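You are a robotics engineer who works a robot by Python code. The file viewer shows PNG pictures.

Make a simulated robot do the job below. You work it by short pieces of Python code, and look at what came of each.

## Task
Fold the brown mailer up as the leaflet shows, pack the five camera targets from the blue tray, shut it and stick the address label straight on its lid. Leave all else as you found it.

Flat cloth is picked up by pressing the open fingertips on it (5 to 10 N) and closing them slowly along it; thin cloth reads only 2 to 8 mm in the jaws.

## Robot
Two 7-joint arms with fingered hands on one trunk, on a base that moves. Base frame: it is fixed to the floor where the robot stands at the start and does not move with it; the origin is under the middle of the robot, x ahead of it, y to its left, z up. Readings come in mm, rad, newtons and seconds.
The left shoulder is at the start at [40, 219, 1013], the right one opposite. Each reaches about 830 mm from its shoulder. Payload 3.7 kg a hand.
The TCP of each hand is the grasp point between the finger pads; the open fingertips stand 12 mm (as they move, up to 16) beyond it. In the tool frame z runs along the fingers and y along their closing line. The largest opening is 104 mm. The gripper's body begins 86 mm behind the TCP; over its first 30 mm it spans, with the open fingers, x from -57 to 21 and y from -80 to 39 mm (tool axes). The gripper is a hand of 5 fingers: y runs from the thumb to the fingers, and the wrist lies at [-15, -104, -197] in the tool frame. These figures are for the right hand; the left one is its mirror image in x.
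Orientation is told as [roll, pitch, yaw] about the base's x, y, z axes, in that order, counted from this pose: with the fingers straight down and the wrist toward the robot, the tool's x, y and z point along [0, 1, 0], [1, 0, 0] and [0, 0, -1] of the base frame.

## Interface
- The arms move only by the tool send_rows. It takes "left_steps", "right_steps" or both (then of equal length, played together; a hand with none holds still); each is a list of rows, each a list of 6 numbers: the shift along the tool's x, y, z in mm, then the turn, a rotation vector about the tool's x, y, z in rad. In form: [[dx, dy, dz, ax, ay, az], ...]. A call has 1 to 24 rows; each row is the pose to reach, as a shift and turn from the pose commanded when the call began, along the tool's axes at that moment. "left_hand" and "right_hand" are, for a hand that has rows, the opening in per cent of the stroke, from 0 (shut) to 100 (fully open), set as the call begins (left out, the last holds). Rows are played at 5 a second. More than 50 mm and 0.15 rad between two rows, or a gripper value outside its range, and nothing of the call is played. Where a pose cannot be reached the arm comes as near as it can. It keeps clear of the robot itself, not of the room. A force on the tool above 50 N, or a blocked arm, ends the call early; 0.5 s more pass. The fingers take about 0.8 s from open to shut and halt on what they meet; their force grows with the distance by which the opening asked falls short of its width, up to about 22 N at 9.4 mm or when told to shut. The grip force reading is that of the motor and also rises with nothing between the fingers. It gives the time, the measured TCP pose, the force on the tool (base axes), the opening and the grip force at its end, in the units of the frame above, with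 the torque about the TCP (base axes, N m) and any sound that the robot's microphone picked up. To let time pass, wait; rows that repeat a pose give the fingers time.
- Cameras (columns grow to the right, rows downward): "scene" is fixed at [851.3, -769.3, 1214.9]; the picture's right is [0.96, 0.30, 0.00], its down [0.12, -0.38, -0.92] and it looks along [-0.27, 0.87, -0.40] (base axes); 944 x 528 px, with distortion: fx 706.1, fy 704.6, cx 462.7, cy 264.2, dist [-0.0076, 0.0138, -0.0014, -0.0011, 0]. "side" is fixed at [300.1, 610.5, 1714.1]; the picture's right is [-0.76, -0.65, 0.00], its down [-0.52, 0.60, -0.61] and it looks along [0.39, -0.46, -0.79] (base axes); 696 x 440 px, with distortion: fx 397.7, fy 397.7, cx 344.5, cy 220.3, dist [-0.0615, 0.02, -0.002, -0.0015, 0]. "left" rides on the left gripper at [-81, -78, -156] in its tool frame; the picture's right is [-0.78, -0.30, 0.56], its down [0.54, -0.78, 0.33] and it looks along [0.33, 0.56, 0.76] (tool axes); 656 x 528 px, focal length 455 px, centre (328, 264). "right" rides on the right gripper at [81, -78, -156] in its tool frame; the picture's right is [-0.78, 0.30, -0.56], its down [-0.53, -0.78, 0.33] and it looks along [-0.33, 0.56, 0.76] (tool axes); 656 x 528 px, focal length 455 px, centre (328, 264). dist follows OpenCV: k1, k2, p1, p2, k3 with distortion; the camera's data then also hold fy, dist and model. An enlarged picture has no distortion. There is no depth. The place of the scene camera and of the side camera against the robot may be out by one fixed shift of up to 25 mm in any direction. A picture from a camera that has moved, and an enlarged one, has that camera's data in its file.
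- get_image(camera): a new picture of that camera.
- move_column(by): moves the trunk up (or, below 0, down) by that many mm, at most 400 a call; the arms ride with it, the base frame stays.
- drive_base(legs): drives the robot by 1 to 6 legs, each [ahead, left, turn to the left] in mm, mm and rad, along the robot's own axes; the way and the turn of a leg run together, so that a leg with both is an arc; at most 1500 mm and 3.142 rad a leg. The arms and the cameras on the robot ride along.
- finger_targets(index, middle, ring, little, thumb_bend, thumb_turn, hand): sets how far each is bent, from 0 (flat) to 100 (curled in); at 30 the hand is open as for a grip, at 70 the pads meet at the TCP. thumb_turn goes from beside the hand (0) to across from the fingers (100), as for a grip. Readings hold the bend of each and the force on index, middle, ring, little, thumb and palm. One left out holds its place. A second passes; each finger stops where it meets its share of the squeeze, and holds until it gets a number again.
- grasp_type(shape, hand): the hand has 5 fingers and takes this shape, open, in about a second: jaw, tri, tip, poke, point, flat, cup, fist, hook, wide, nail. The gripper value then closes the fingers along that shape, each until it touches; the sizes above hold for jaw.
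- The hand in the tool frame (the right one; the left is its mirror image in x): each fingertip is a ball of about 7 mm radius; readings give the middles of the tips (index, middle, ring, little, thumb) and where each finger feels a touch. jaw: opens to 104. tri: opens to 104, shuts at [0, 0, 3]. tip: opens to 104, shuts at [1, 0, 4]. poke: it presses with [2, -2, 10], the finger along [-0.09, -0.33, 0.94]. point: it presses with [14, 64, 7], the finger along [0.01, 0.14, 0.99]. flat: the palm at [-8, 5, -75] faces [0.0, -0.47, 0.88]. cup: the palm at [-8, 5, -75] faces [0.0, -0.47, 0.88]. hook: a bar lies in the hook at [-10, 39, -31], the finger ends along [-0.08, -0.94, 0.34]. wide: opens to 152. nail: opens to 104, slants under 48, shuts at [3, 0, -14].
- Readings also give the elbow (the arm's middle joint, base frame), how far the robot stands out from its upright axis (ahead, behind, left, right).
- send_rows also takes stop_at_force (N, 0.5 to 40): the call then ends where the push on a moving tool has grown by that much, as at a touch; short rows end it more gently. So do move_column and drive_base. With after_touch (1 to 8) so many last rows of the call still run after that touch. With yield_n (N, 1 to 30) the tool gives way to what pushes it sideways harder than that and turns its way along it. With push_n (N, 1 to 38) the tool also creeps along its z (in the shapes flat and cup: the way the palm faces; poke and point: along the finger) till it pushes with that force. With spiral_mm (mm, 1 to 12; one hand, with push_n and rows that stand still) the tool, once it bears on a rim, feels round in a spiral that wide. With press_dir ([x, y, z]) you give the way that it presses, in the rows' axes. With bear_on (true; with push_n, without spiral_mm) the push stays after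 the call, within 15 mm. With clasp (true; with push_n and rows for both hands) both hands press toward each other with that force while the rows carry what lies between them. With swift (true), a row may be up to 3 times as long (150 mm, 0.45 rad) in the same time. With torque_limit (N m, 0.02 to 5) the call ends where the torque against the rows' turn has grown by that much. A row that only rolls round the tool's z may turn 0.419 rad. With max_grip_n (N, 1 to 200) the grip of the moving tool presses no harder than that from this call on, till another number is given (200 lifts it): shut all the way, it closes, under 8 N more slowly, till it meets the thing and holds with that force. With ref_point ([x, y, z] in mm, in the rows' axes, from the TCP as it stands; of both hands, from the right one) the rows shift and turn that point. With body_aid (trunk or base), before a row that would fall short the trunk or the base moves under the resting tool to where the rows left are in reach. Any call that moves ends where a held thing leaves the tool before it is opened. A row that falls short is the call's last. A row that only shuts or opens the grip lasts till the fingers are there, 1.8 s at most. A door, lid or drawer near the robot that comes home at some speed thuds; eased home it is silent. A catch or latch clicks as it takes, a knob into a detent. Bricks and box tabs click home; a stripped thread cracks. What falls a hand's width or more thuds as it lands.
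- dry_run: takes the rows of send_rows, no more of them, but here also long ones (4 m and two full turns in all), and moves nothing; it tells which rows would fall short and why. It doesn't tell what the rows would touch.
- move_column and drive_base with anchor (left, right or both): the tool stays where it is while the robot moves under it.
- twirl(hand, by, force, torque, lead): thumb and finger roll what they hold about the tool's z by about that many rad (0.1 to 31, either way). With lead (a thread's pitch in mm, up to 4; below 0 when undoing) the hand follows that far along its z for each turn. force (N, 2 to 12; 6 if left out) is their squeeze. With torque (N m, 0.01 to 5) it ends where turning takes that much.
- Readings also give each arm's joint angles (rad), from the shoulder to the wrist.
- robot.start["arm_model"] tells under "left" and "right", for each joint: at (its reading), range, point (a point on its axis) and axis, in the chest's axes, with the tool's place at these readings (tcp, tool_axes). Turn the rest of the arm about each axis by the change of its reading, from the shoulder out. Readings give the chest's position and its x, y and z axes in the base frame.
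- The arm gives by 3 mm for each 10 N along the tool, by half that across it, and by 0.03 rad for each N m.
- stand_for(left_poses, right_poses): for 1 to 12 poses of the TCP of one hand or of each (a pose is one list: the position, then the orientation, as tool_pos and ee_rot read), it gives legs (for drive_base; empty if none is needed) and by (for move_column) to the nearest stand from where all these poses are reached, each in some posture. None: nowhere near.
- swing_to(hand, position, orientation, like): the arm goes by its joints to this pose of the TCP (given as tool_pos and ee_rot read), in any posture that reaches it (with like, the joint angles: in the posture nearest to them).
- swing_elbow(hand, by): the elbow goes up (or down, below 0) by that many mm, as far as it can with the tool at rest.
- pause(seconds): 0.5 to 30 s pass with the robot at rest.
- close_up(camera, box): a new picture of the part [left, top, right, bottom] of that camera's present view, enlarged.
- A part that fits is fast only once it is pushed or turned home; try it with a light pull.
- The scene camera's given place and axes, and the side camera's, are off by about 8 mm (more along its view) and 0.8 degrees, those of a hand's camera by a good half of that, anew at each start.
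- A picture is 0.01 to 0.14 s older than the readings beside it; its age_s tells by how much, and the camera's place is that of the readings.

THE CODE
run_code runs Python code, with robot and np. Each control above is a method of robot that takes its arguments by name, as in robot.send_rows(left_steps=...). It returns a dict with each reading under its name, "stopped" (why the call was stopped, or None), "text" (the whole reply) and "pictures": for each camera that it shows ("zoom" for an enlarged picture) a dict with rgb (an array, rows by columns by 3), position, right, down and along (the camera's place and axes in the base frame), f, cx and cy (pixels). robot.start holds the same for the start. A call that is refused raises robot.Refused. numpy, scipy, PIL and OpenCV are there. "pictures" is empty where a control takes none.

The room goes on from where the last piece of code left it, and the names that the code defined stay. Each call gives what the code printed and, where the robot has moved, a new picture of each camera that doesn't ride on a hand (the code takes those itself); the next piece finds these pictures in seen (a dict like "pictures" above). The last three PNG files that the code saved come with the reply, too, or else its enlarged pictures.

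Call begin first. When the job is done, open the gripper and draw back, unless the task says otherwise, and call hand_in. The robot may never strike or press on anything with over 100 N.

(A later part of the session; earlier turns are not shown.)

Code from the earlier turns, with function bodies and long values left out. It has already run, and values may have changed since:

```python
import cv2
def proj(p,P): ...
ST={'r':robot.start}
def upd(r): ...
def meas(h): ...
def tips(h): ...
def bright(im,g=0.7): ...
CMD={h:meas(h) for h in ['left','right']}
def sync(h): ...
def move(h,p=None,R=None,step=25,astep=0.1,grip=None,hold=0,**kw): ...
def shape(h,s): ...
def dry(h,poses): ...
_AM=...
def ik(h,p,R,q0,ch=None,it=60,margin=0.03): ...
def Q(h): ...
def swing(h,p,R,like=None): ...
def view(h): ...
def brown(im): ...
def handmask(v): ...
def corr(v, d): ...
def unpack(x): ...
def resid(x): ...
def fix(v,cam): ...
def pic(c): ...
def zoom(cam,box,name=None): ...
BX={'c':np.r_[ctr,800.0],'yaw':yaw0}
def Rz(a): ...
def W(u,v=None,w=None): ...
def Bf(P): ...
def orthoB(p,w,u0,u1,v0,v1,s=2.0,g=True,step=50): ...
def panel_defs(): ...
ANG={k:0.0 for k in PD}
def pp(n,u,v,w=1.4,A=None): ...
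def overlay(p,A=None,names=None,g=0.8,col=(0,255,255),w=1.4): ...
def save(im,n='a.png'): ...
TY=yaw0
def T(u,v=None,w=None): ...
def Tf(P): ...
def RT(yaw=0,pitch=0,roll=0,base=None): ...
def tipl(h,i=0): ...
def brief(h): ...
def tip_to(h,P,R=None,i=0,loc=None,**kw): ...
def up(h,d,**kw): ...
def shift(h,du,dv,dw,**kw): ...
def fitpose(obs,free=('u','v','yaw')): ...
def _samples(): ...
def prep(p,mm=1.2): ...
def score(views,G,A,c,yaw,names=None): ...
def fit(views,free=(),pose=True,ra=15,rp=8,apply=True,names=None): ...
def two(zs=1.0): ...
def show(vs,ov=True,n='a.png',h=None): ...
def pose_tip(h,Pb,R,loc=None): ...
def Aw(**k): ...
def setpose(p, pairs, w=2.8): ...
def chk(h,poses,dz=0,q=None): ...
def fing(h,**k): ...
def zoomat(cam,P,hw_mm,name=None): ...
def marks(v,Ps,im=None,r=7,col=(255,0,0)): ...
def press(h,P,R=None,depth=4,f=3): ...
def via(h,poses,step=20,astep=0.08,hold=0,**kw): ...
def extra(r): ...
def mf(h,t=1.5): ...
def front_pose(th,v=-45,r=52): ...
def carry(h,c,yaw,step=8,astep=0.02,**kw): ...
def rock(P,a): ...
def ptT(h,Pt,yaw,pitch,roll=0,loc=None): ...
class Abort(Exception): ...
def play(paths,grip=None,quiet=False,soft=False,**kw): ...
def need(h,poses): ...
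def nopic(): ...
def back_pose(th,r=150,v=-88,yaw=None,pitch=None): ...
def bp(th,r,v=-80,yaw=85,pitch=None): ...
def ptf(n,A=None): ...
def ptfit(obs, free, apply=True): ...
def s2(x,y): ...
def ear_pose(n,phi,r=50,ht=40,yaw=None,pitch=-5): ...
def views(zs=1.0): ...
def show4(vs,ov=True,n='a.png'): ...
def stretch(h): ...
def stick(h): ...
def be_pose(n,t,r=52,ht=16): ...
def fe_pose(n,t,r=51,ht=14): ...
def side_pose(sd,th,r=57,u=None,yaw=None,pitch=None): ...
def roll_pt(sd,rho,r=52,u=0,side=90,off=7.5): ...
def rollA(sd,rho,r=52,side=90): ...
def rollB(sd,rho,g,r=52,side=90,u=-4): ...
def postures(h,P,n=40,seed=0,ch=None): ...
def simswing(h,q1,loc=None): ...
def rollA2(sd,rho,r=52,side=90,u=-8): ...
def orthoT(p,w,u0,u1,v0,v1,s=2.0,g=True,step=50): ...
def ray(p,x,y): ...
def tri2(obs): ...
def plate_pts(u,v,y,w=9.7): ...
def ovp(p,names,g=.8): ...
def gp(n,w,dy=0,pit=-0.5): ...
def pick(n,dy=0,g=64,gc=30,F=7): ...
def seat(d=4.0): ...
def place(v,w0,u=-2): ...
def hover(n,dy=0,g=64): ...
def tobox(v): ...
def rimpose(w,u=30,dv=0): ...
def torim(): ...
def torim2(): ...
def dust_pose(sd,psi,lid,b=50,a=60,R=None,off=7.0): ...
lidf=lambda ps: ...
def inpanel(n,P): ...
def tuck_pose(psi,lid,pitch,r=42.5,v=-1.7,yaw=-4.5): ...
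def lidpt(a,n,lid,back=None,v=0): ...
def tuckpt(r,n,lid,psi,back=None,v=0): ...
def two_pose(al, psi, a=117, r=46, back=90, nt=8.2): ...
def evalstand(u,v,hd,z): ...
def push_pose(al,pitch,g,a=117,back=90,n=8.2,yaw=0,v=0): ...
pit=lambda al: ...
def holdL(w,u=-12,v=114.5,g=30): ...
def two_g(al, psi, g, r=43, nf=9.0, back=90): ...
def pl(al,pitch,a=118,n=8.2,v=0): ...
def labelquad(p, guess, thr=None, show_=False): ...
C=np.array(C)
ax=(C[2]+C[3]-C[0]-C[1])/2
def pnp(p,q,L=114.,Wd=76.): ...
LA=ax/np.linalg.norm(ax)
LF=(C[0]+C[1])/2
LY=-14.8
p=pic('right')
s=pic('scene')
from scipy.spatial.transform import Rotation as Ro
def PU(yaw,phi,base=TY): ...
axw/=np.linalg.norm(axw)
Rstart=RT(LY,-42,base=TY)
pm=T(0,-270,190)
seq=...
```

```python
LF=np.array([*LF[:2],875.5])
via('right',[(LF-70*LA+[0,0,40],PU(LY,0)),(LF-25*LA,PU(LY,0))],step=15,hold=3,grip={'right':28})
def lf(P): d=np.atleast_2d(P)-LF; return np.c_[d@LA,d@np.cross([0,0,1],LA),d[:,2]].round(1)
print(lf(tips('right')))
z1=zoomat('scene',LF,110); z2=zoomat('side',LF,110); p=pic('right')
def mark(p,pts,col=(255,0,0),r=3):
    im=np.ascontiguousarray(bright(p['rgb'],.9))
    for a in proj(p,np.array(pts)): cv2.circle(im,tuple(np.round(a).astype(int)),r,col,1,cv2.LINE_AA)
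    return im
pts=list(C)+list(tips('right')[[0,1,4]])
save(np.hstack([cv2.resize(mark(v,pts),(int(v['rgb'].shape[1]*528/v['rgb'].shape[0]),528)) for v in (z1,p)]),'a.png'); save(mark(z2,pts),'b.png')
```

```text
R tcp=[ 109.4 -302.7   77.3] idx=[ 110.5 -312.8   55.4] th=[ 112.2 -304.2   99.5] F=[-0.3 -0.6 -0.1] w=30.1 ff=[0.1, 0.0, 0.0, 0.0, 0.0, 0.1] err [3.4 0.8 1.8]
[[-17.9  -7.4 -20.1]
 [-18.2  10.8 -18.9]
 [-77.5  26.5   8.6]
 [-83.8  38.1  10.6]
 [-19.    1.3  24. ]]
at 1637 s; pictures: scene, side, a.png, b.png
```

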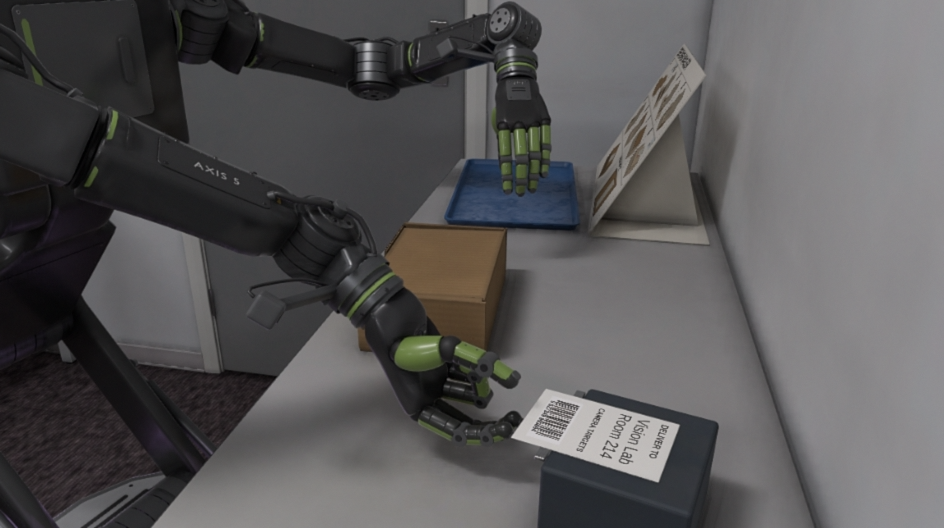

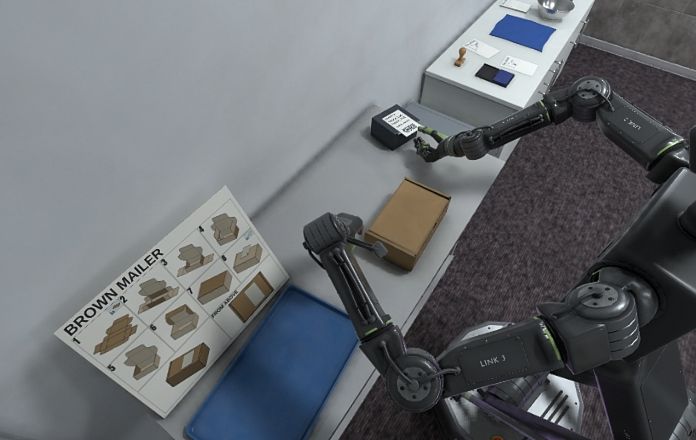

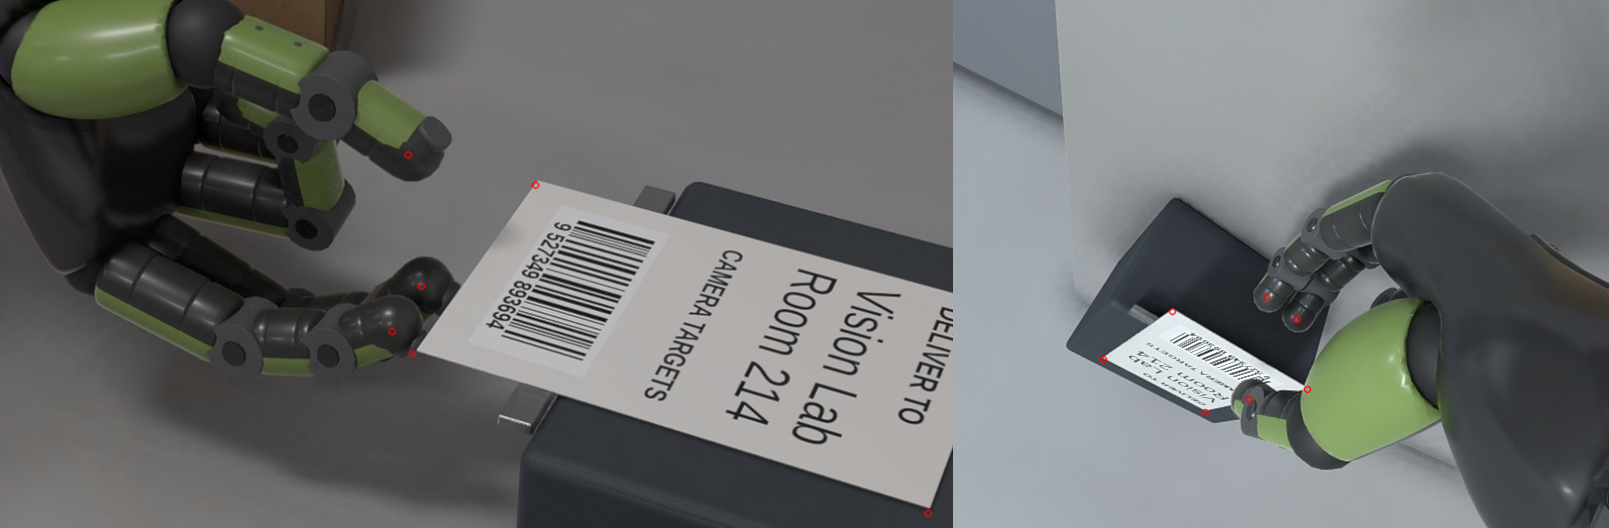

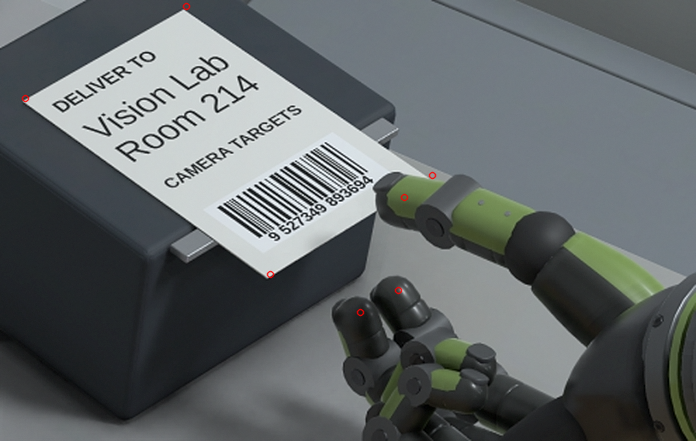

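```python
move('right',LF+4.5*LA+[0,0,-1.5],step=4,hold=3,stop_at_force=3)
print(lf(tips('right')[[0,1,4]]))
move('right',grip=14,hold=3,max_grip_n=5)
print(lf(tips('right')[[0,1,4]]))
z1=zoomat('scene',LF,80); z2=zoomat('side',LF,80); p=pic('right')
pts=list(C)+list(tips('right')[[0,1,4]])
save(np.hstack([cv2.resize(mark(v,pts),(int(v['rgb'].shape[1]*528/v['rgb'].shape[0]),528)) for v in (z1,p)]),'a.png'); save(mark(z2,pts),'b.png')
```

```text
R tcp=[ 138.2 -311.7   74.9] idx=[ 139.3 -321.8   53. ] th=[ 141.  -313.2   97.1] F=[ 0.2 -0.2  0. ] w=30.1 ff=[0.0, 0.1, 0.1, 0.0, 0.0, 0.1] err [4.2 1.1 0.9]
[[ 12.3  -6.8 -22.5]
 [ 12.   11.4 -21.3]
 [ 11.2   1.9  21.6]]
R tcp=[ 138.2 -311.6   74.7] idx=[ 139.2 -321.3   61.3] th=[ 141.2 -312.9   90.3] F=[0.1 0.7 0.6] w=11.8 ff=[0.0, 0.0, 0.0, 0.1, 0.1, 0.0] err [4.2 1.2 0.7]
[[ 12.1  -6.4 -14.2]
 [ 12.5  11.5 -15.5]
 [ 11.3   2.2  14.8]]
at 1641 s; pictures: scene, side, a.png, b.png
```

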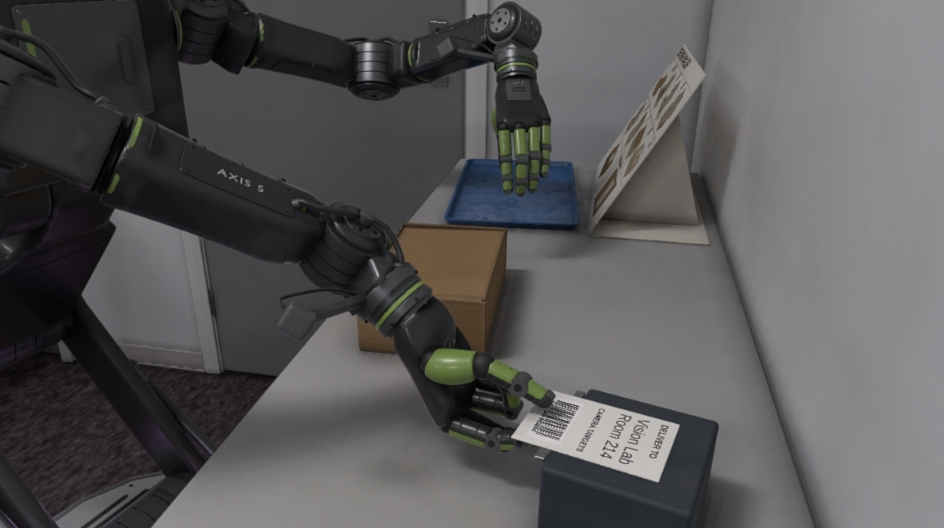

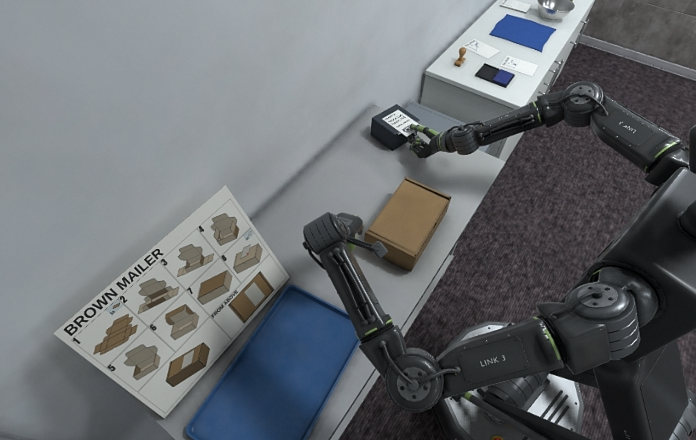

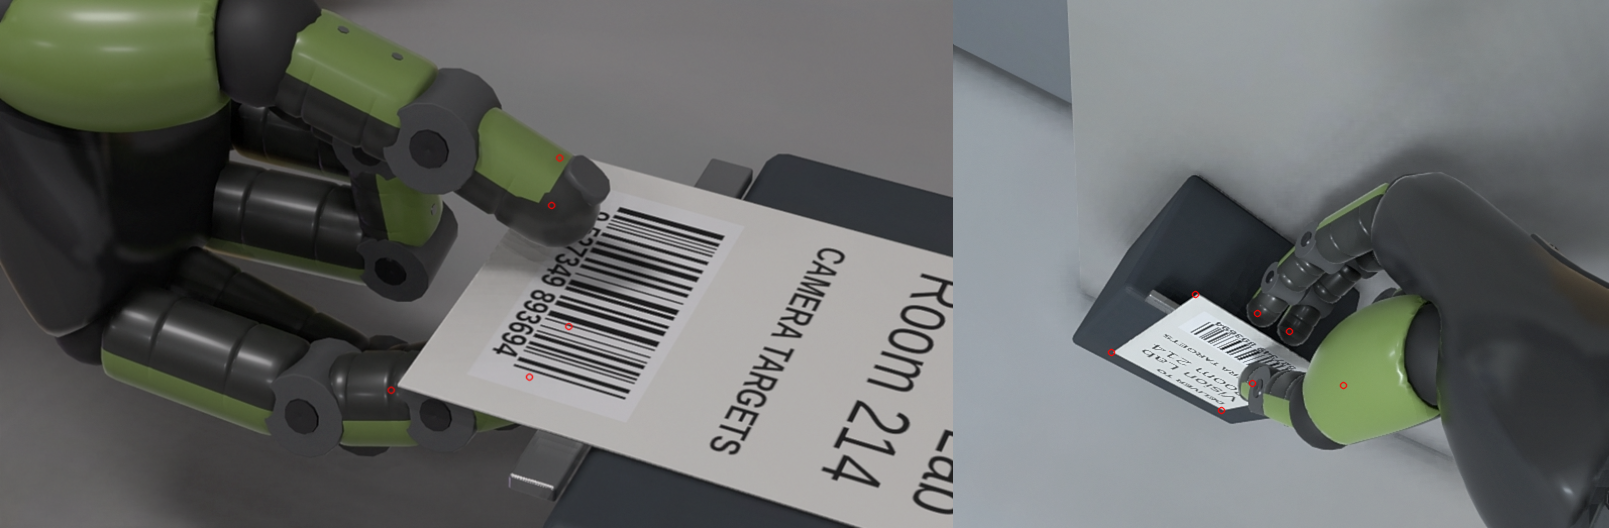

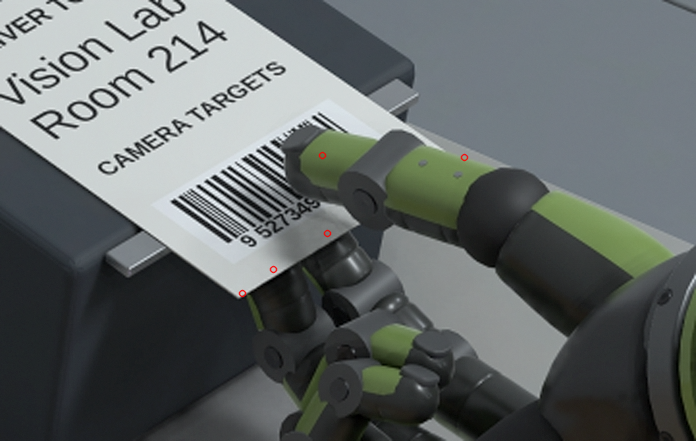

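```python
move('right',grip=0,hold=6,max_grip_n=5)
print(lf(tips('right')[[0,1,4]]), ST['r']['right_touch'], ST['r'].get('right_grip_force'))
mf('right',1)
z1=zoomat('scene',LF+45*LA,100); z2=zoomat('side',LF+45*LA,100); p=pic('right')
pts=list(C)+list(tips('right')[[0,1,4]])
save(np.hstack([cv2.resize(mark(v,pts),(int(v['rgb'].shape[1]*528/v['rgb'].shape[0]),528)) for v in (z1,p)]),'a.png'); save(mark(z2,pts),'b.png')
```

```text
R tcp=[ 138.3 -311.6   75. ] idx=[ 140.3 -322.4   70.9] th=[ 141.6 -312.4   81.6] F=[ 0.5 -0.3  1.9] w=0.4 ff=[3.1, 0.8, 0.0, 0.0, 5.5, 0.0] err [4.3 1.2 1. ]
[[13.4 -7.  -4.6]
 [11.1 10.6 -6.5]
 [11.5  2.8  6.1]] [[8.5, -0.9, 5.1], [-8.1, -1.3, 2.9], None, None, [0.0, -1.2, 2.5]] None
right meanF [ 0.53 -0.3   1.37] [3.2, 0.9, 0.1, 0.0, 5.4, 0.0] [[9.5, -1.0, 4.9], [-8.7, -0.6, 2.4], None, None, [0.1, -1.1, 2.7]]
at 1644 s; pictures: scene, side, a.png, b.png
```

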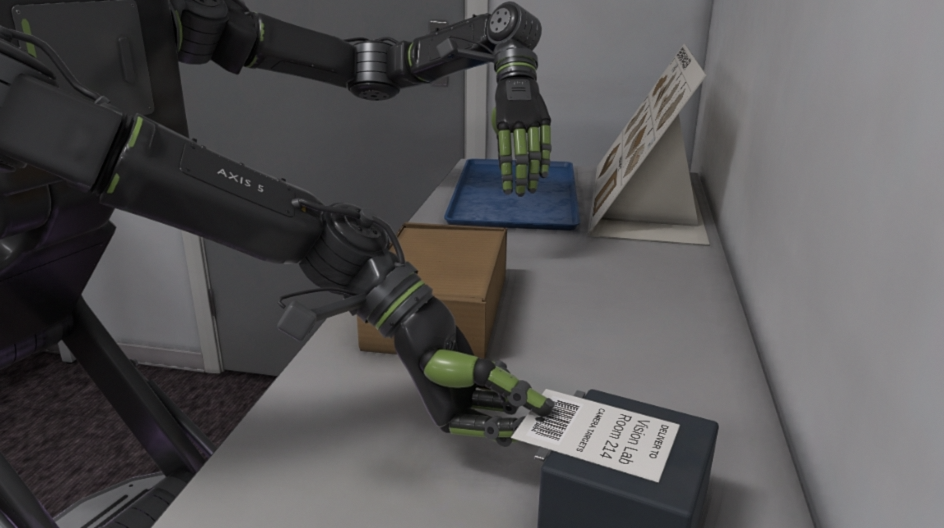

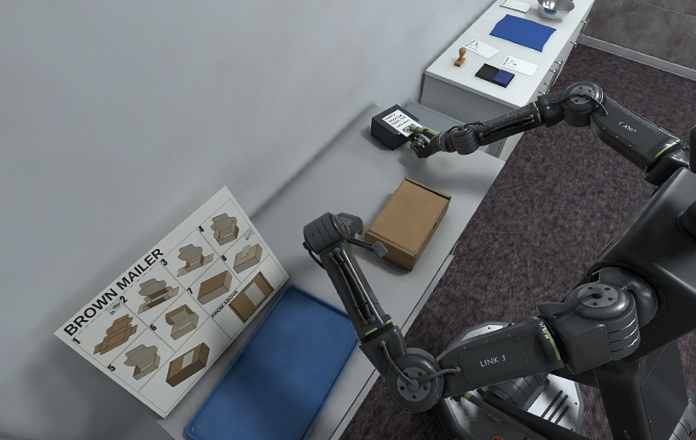

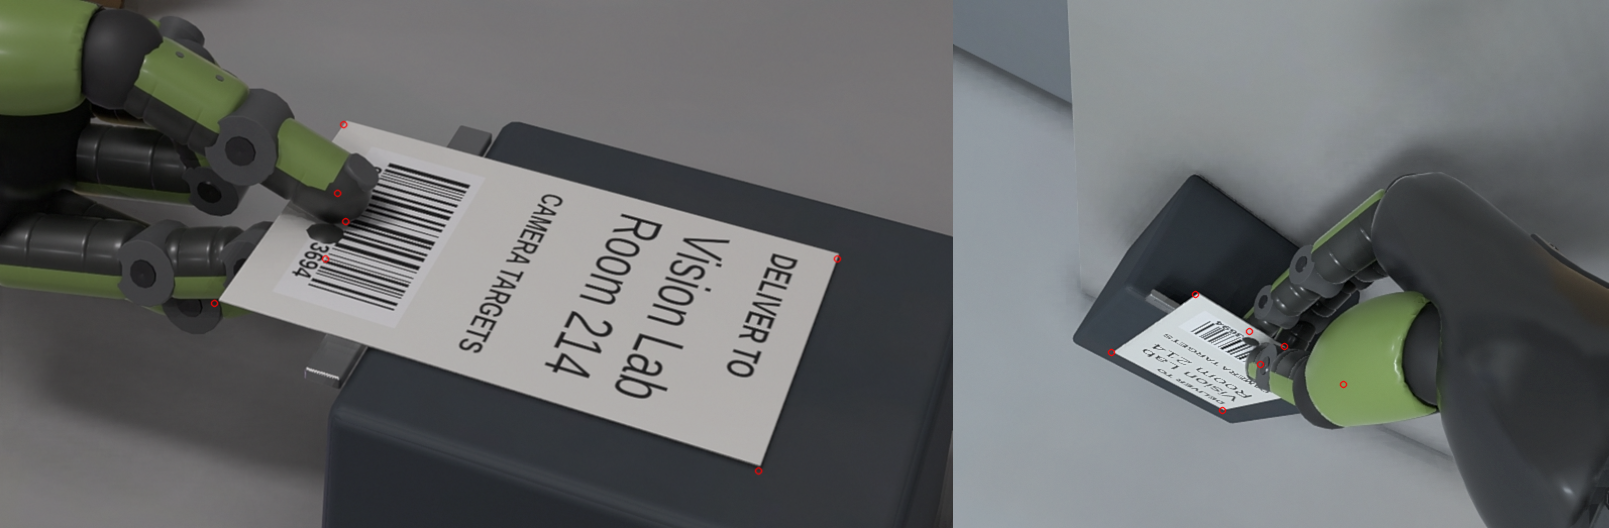

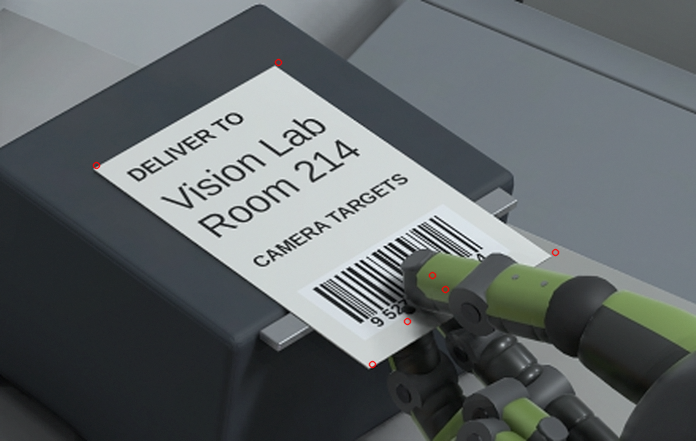

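```python
move('right',CMD['right'][0]-8*LA+[0,0,1.5],step=1,hold=2,stop_at_force=6,soft=True)
print(lf(tips('right')[[0,1,4]]), ST['r']['right_touch'])
def look(P,hw=100):
    z1=zoomat('scene',P,hw); z2=zoomat('side',P,hw); p=pic('right')
    pts=list(C)+list(tips('right')[[0,1,4]])
    save(np.hstack([cv2.resize(mark(v,pts),(int(v['rgb'].shape[1]*528/v['rgb'].shape[0]),528)) for v in (z1,p)]),'a.png'); save(mark(z2,pts),'b.png')
    return z1,z2,p
z1,z2,p=look(LF+40*LA)
```

```text
R tcp=[ 129.9 -308.    76. ] idx=[ 131.6 -318.2   71.1] th=[ 133.2 -309.2   82.5] F=[-0.5  0.5 -0.5] w=0.4 ff=[2.6, 2.0, 0.0, 0.0, 4.5, 0.1] err [3.5 2.3 0.5]
[[ 3.9 -5.8 -4.4]
 [ 2.  11.4 -5.5]
 [ 2.6  3.2  7. ]] [[7.5, -1.4, 2.9], [-9.4, 1.6, 2.7], None, None, [0.4, 0.4, 2.1]]
at 1647 s; pictures: scene, side, a.png, b.png
```

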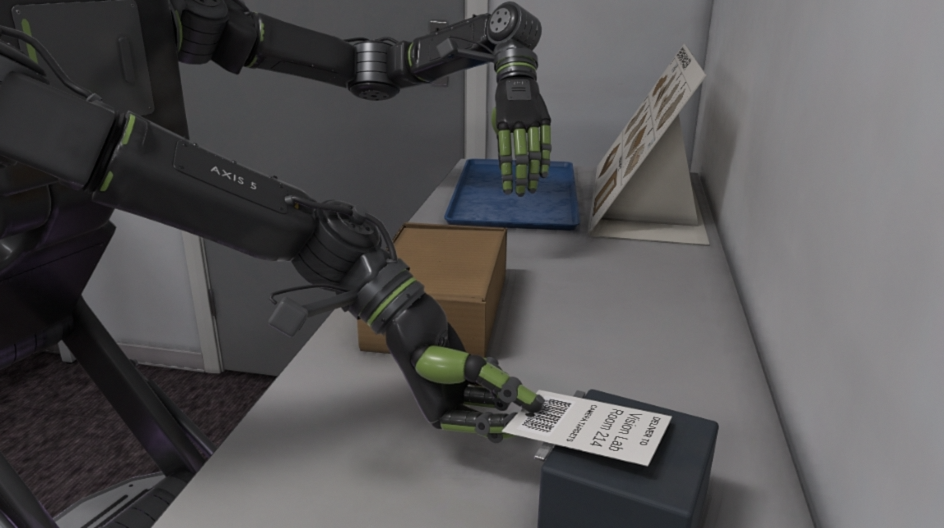

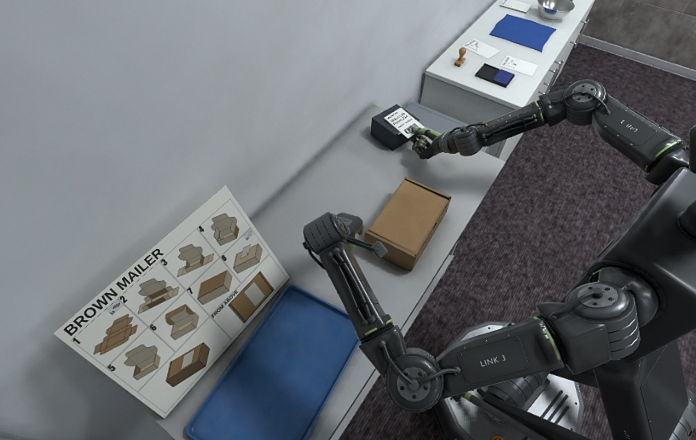

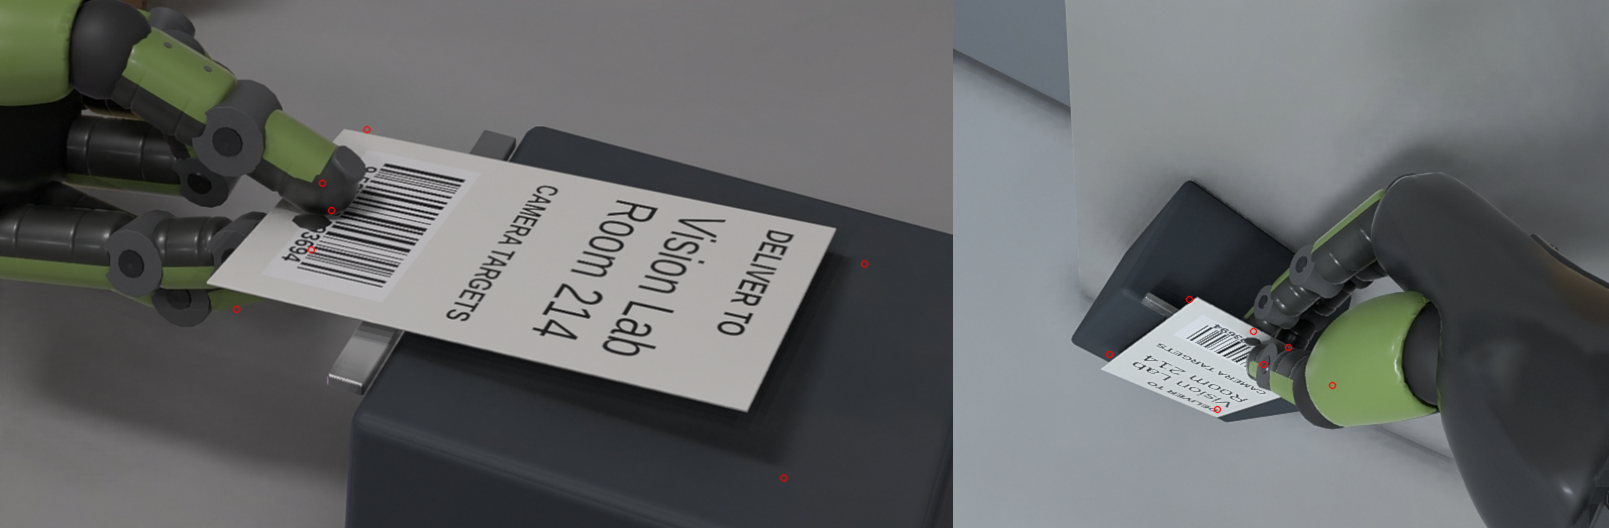

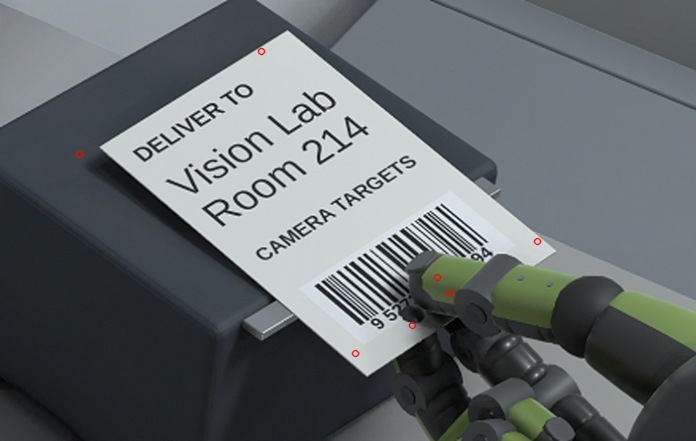

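```python
from scipy.optimize import least_squares
LM=np.array([[0,37.8,0],[0,-37.8,0],[113.4,-37.8,0],[113.4,37.8,0]])
def lpose(obs,x0):
    def res(x):
        P=x[:3]+Ro.from_rotvec(x[3:]).apply(LM); return np.concatenate([((proj(p,P)-q)*((P.mean(0)-p['position'])@p['along'])/p['f']).ravel() for p,q in obs])
    s=least_squares(res,x0,x_scale=[1,1,1,.01,.01,.01],loss='soft_l1'); return s.x[:3],Ro.from_rotvec(s.x[3:]).as_matrix(),np.sqrt((s.fun**2).mean())
k=z1['rgb'].shape[0]/528
q1=labelquad(z1,np.array([[346,130],[207,283],[747,411],[836,228]])*k); q2=labelquad(z2,[[366,376],[556,253],[288,31],[99,147]])
t,Rl,e=lpose([(z1,q1),(z2,q2)],np.r_[LF,0,0,TY+np.radians(LY)])
def ldesc(t,Rl,frame='T'):
    b=TY if frame=='T' else BX['yaw']; y,pi_,r=Ro.from_matrix(Rz(-b)@Rl).as_euler('ZYX',degrees=True)
    P=t+LM@Rl.T; f=Tf if frame=='T' else Bf
    print(f'yaw {y:.1f} nose-down {pi_:.1f} roll {r:.1f}',[list(f(a).round(1)) for a in P])
ldesc(t,Rl); print(e)
def inhand(t,Rl):
    p,R=meas('right'); return R.T@(t-p),R.T@Rl
LH=inhand(t,Rl); print(LH[0].round(1),LH[1].round(3))
def lpred():
    p,R=meas('right'); return p+R@LH[0],R@LH[1]
def ltrack(hw=95,pred=None,cams=('scene','side'),frame='T',upd_=True,name='a.png'):
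    global LH
    t,Rl=pred or lpred(); P=t+LM@Rl.T; obs=[]
    for c in cams:
        z=zoomat(c,P.mean(0),hw*(1.25 if c=='scene' else 1.15)); q=proj(z,P)
        for it in range(4): q=labelquad(z,q)
        obs.append((z,q))
    t,Rl,e=lpose(obs,np.r_[t,Ro.from_matrix(Rl).as_rotvec()]); ldesc(t,Rl,frame); print('rms',round(e,2))
    P=t+LM@Rl.T
    save(np.hstack([cv2.resize(mark(v,P),(int(v['rgb'].shape[1]*528/v['rgb'].shape[0]),528)) for v,q in obs]),name)
    if upd_: LH=inhand(t,Rl); print('in hand',LH[0].round(1),Ro.from_matrix((PU(0,0,0).T).T@LH[1]).as_euler('ZYX',degrees=True).round(1))
    return t,Rl
move('right',CMD['right'][0]-15*LA+[0,0,25],step=4,hold=3)
t,Rl=ltrack()
```

```text
yaw -15.8 nose-down -5.2 roll -4.5 [[np.float64(131.3), np.float64(-251.4), np.float64(72.5)], [np.float64(110.3), np.float64(-323.8), np.float64(78.3)], [np.float64(218.9), np.float64(-354.5), np.float64(88.5)], [np.float64(239.9), np.float64(-282.1), np.float64(82.6)]]
0.20035672208493943
[ 1.6  0.6 -6.3] [[ 0.017 -0.997 -0.08 ]
 [-0.09   0.078 -0.993]
 [ 0.996  0.024 -0.088]]
R tcp=[ 115.4 -304.3  101.9] idx=[ 117.1 -314.5   97. ] th=[ 118.7 -305.5  108.4] F=[0.8 0.2 0.4] w=0.4 ff=[2.6, 2.1, 0.0, 0.0, 4.7, 0.0] err [3.2 1.3 1.4]
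yaw -15.1 nose-down -5.1 roll -3.5 [[np.float64(116.6), np.float64(-247.5), np.float64(98.2)], [np.float64(96.6), np.float64(-320.2), np.float64(102.8)], [np.float64(205.7), np.float64(-349.6), np.float64(112.9)], [np.float64(225.7), np.float64(-276.8), np.float64(108.3)]]
rms 1.37
in hand [ 0.5  1.4 -6.1] [-0.4 -5.1 -3.5]
at 1649 s; pictures: scene, side, a.png
```

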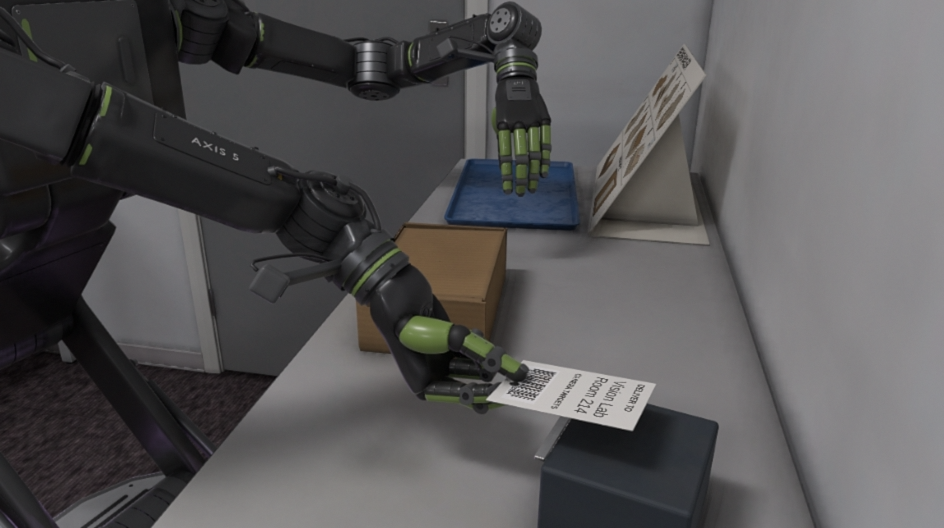

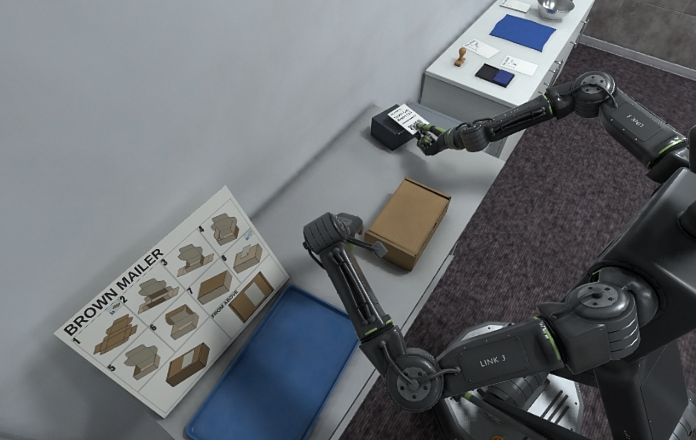

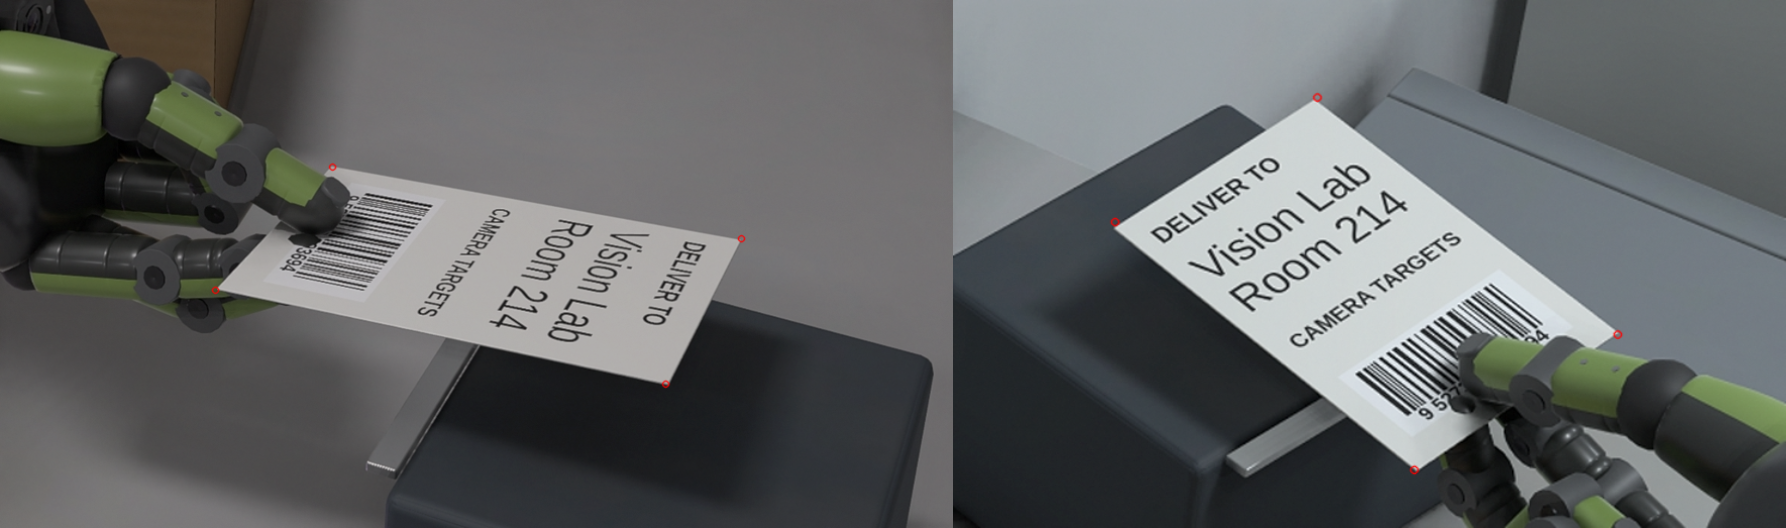

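```python
vs=two()+[pic('left')]; fit(vs,free=('lid','front','back'),ra=2,rp=3)
print(lidpt(0,1.4,ANG['lid'],ANG['back']),lidpt(139.5,1.4,ANG['lid'],ANG['back']))
def lidw(u): 
    a=lidpt(0,1.4,ANG['lid'],ANG['back']); b=lidpt(139.5,1.4,ANG['lid'],ANG['back']); return a[2]+(u-a[0])*(b[2]-a[2])/(b[0]-a[0])
def lab_target(phi,h,uf=57.5,v=-19.5):
    Rl=Rz(BX['yaw'])@Ro.from_euler('y',phi,degrees=True).as_matrix()
    far=W(uf,v,lidw(uf)+h); return far-Rl@[113.4,0,0],Rl
def hand_for(t,Rl):
    R=Rl@LH[1].T; return t-R@LH[0],R
Ph=hand_for(*lab_target(19,30)); print(Bf(Ph[0]).round(1))
seq=[(LF-70*LA+[0,0,80],PU(LY,3)),(W(-30,-160,165),PU(-6,12,BX['yaw'])),(Ph[0]+[0,0,15],Ph[1]),Ph]
need('right',seq)
via('right',seq,step=10,astep=0.04,hold=3)
t,Rl=ltrack(frame='B')
```

```text
pose [-21.8  12.6   0. ] 3.2 {'front': 87.4, 'back': 90.4, 'lid': 92.3, 'tuck': 90.0, 'feL': 87.0, 'beL': 94.0, 'dustL': 88.0, 'sideL': 90.0, 'stripL': 90.0, 'inL': 90.0, 'feR': 86.9, 'beR': 87.0, 'dustR': 88.0, 'sideR': 90.0, 'stripR': 90.0, 'inR': 90.0} score 413
[70.993  0.    74.797] [-68.359   0.     68.372]
[-43.6 -19.  139.9]
R tcp=[-42.5 -19.  138.6] idx=[-40.9 -27.  132.2] th=[-36.9 -19.6 142.9] F=[ 0.1 -0.2 -0.5] w=0.4 ff=[2.8, 2.2, 0.0, 0.0, 5.0, 0.0] err [ 1.1 -0.  -1.3]
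yaw -0.5 nose-down 19.2 roll -1.3 [[np.float64(-47.8), np.float64(18.4), np.float64(139.1)], [np.float64(-47.9), np.float64(-57.2), np.float64(140.7)], [np.float64(59.2), np.float64(-58.1), np.float64(103.4)], [np.float64(59.3), np.float64(17.5), np.float64(101.8)]]
rms 1.3
in hand [ 0.4  1.  -5.4] [-1.  -5.  -4.6]
at 1658 s; pictures: scene, side, a.png
```

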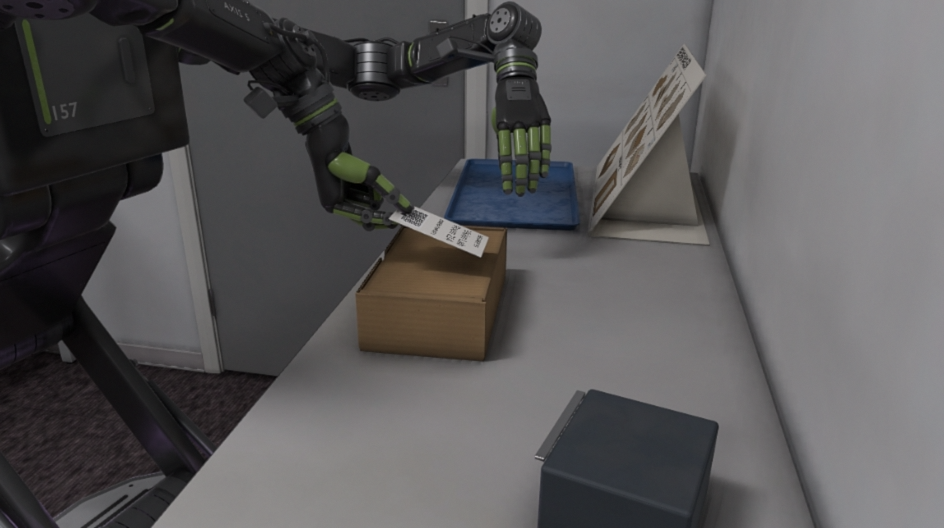

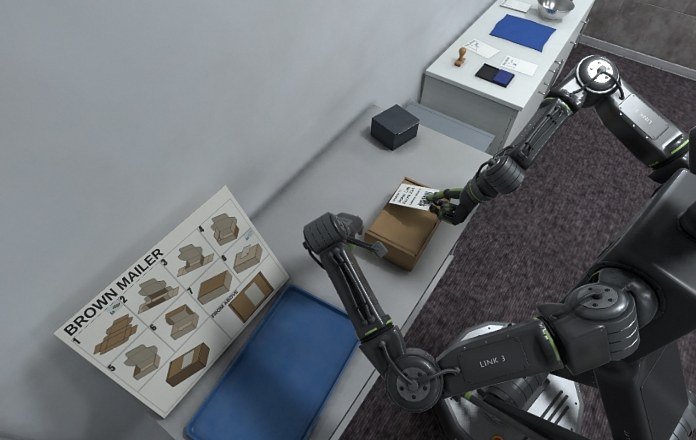

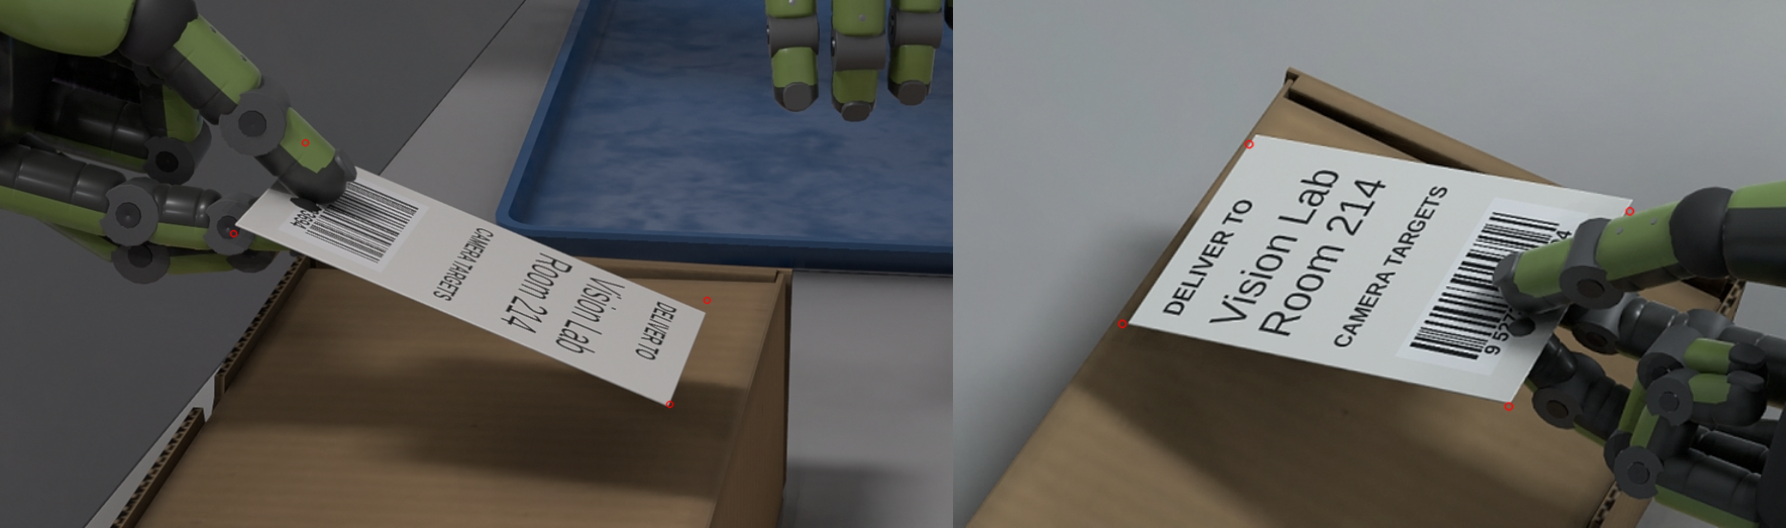

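```python
from scipy.ndimage import map_coordinates
def coarsequad(p,q,rng=26):
    g=cv2.GaussianBlur(p['rgb'].min(2).astype(np.float32),(0,0),1.0); q=np.array(q,float); c=q.mean(0); lines=[]
    m=np.zeros(g.shape,np.uint8); cv2.fillConvexPoly(m,np.round(c+(q-c)*0.8).astype(np.int32),1); white=np.percentile(g[m>0],75)
    ts=np.linspace(.06,.94,45); S=np.arange(-rng,rng+.1,1.)
    for i in range(4):
        a,b=q[i],q[(i+1)%4]; d=(b-a)/np.linalg.norm(b-a); n=np.array([-d[1],d[0]]); n*=np.sign(n@((a+b)/2-c))
        M=a+ts[:,None]*(b-a); f=lambda s:map_coordinates(g,[(M[:,None,1]+s[None]*n[1]),(M[:,None,0]+s[None]*n[0])],order=1,mode='nearest')
        ins=np.minimum(f(S-2),f(S-4)); out=np.maximum(f(S+2),f(S+4)); E=np.clip(ins-out,0,25)*(ins>0.8*white)
        best=(-1,0,0)
        for i0 in range(len(S)):
            for i1 in range(max(0,i0-16),min(len(S),i0+17)):
                idx=np.round(i0+(i1-i0)*ts).astype(int); sc_=E[np.arange(len(ts)),idx].sum()
                if sc_>best[0]: best=(sc_,S[i0],S[i1])
        A_,B_=a+best[1]*n,b+best[2]*n; lines.append(np.cross([*A_,1],[*B_,1]))
    out=[np.cross(lines[i-1],lines[i]) for i in range(4)]
    return np.array([o[:2]/o[2] for o in out])
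def ltrack(hw=95,pred=None,cams=('scene','side'),frame='B',upd_=True,name='a.png'):
    global LH,LOBS
    t,Rl=pred or lpred(); P=t+LM@Rl.T; obs=[]
    for c in cams:
        z=zoomat(c,P.mean(0),hw*(1.25 if c=='scene' else 1.15)); q=coarsequad(z,proj(z,P))
        for it in range(2): q=labelquad(z,q)
        obs.append((z,q))
    t,Rl,e=lpose(obs,np.r_[t,Ro.from_matrix(Rl).as_rotvec()]); ldesc(t,Rl,frame); print('rms',round(e,2)); LOBS=obs
    P=t+LM@Rl.T
    save(np.hstack([cv2.resize(mark(v,P),(int(v['rgb'].shape[1]*528/v['rgb'].shape[0]),528)) for v,q in obs]),name)
    if upd_: LH=inhand(t,Rl); print('in hand',LH[0].round(1),Ro.from_matrix(PU(0,0,0)@LH[1]).as_euler('ZYX',degrees=True).round(1))
    return t,Rl
def ldesc(t,Rl,frame='T'):
    b=TY if frame=='T' else BX['yaw']; y,pi_,r=Ro.from_matrix(Rz(-b)@Rl).as_euler('ZYX',degrees=True)
    P=t+LM@Rl.T; f=Tf if frame=='T' else Bf
    print(f'yaw {y:.1f} nose-down {pi_:.1f} roll {r:.1f}',np.array([f(a) for a in P]).round(1).tolist())
t,Rl=ltrack()
show(two(),ov=True,n='b.png',h=528)
```

```text
yaw -1.3 nose-down 20.2 roll -4.3 [[-47.3, 16.7, 138.4], [-47.1, -58.7, 143.6], [59.3, -61.1, 104.4], [59.1, 14.3, 99.1]]
rms 0.64
in hand [ 1.9 -0.4 -5.2] [-1.8 -4.  -7.2]
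at 1658 s; pictures: a.png, b.png
```

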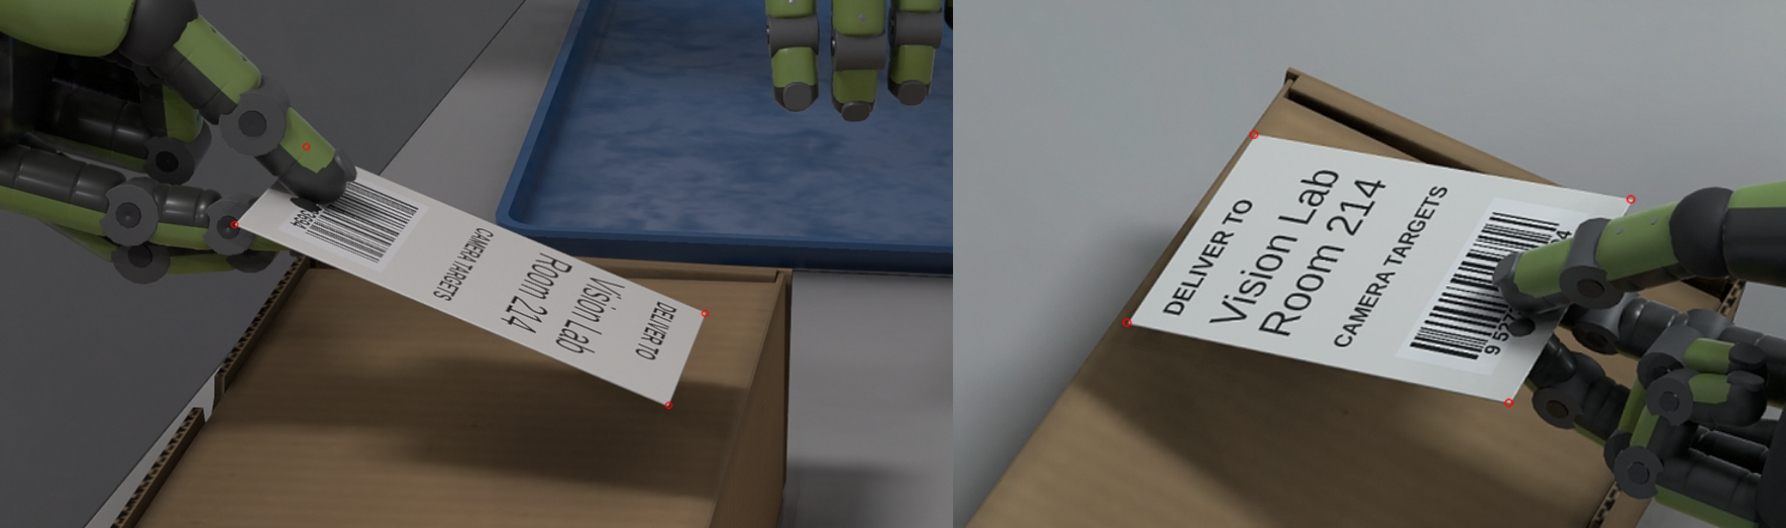

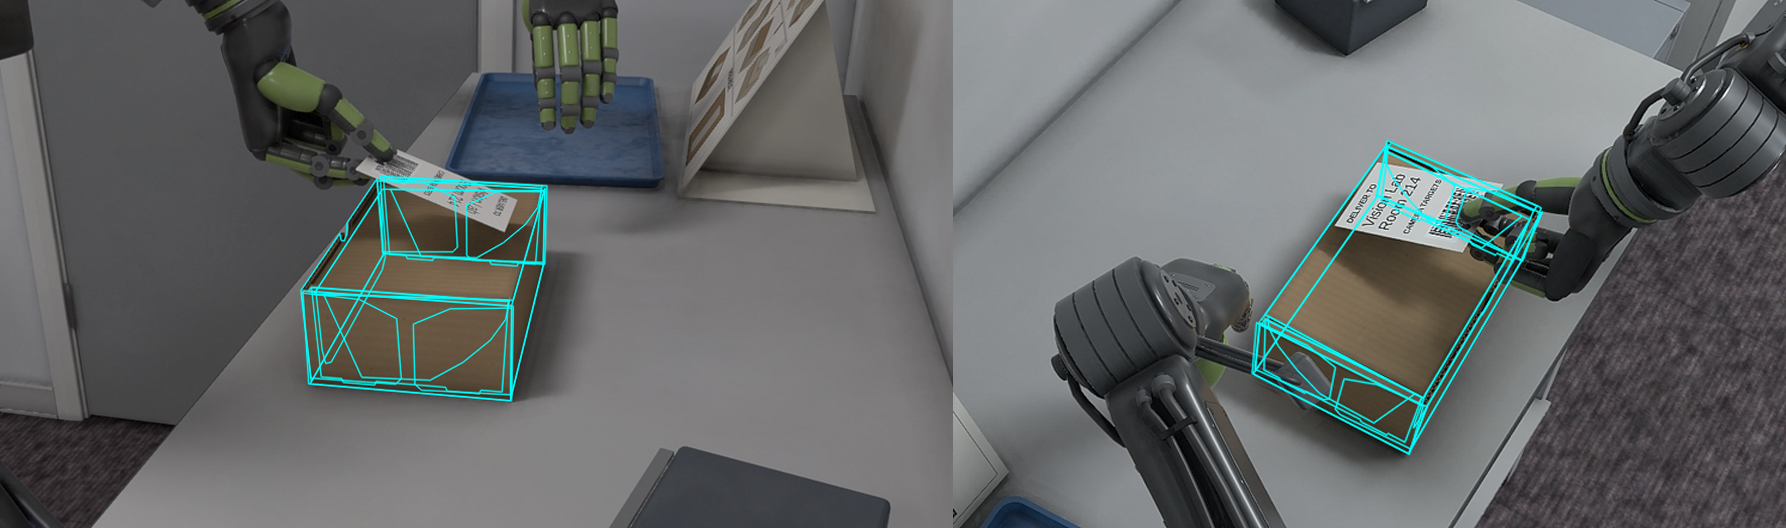

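```python
ANG['lid']=91.6
shape('left','poke'); sync('left'); print(ST['r']['left_fingertips'])
def goto_label(phi,h,step=3,**kw):
    Ph=hand_for(*lab_target(phi,h)); pm_,Rm=meas('right'); pc,Rc=CMD['right']
    # apply the wanted change of the measured pose to the commanded one
    return move('right',pc+(Ph[0]-pm_),Ph[1]@Rm.T@Rc,step=step,astep=0.02,hold=3,**kw)
goto_label(19,10)
t,Rl=ltrack()
upd(robot.pause(seconds=3))
t,Rl=ltrack()
z=zoomat('scene',W(-55,-20,100),70); save(bright(z['rgb'],.7),'b.png')
```

```text
[[-2.8, 3.8, 4.0], [8.2, -3.1, -42.3], [25.3, -7.3, -47.8], [39.4, -8.6, -57.1], [-10.7, 0.3, -36.5]]
R tcp=[-45.2 -16.9 119.7] idx=[-43.5 -24.4 112.8] th=[-39.7 -17.7 124.1] F=[ 0.7 -0.4 -0.2] w=0.4 ff=[2.9, 2.2, 0.0, 0.1, 5.0, 0.0] err [ 1.   0.4 -0.6]
yaw -0.4 nose-down 18.8 roll -0.5 [[-49.3, 18.5, 120.3], [-49.6, -57.1, 120.9], [57.7, -57.8, 84.4], [58.0, 17.8, 83.8]]
rms 0.8
in hand [ 2.4  0.5 -4.3] [-2.  -4.3 -7.3]
yaw -0.1 nose-down 19.0 roll -0.6 [[-49.2, 18.4, 120.6], [-49.0, -57.2, 121.3], [58.2, -57.3, 84.4], [58.0, 18.3, 83.7]]
rms 0.83
in hand [ 2.3  0.2 -4.2] [-1.7 -4.  -7.5]
at 1665 s; pictures: scene, side, a.png, b.png
```

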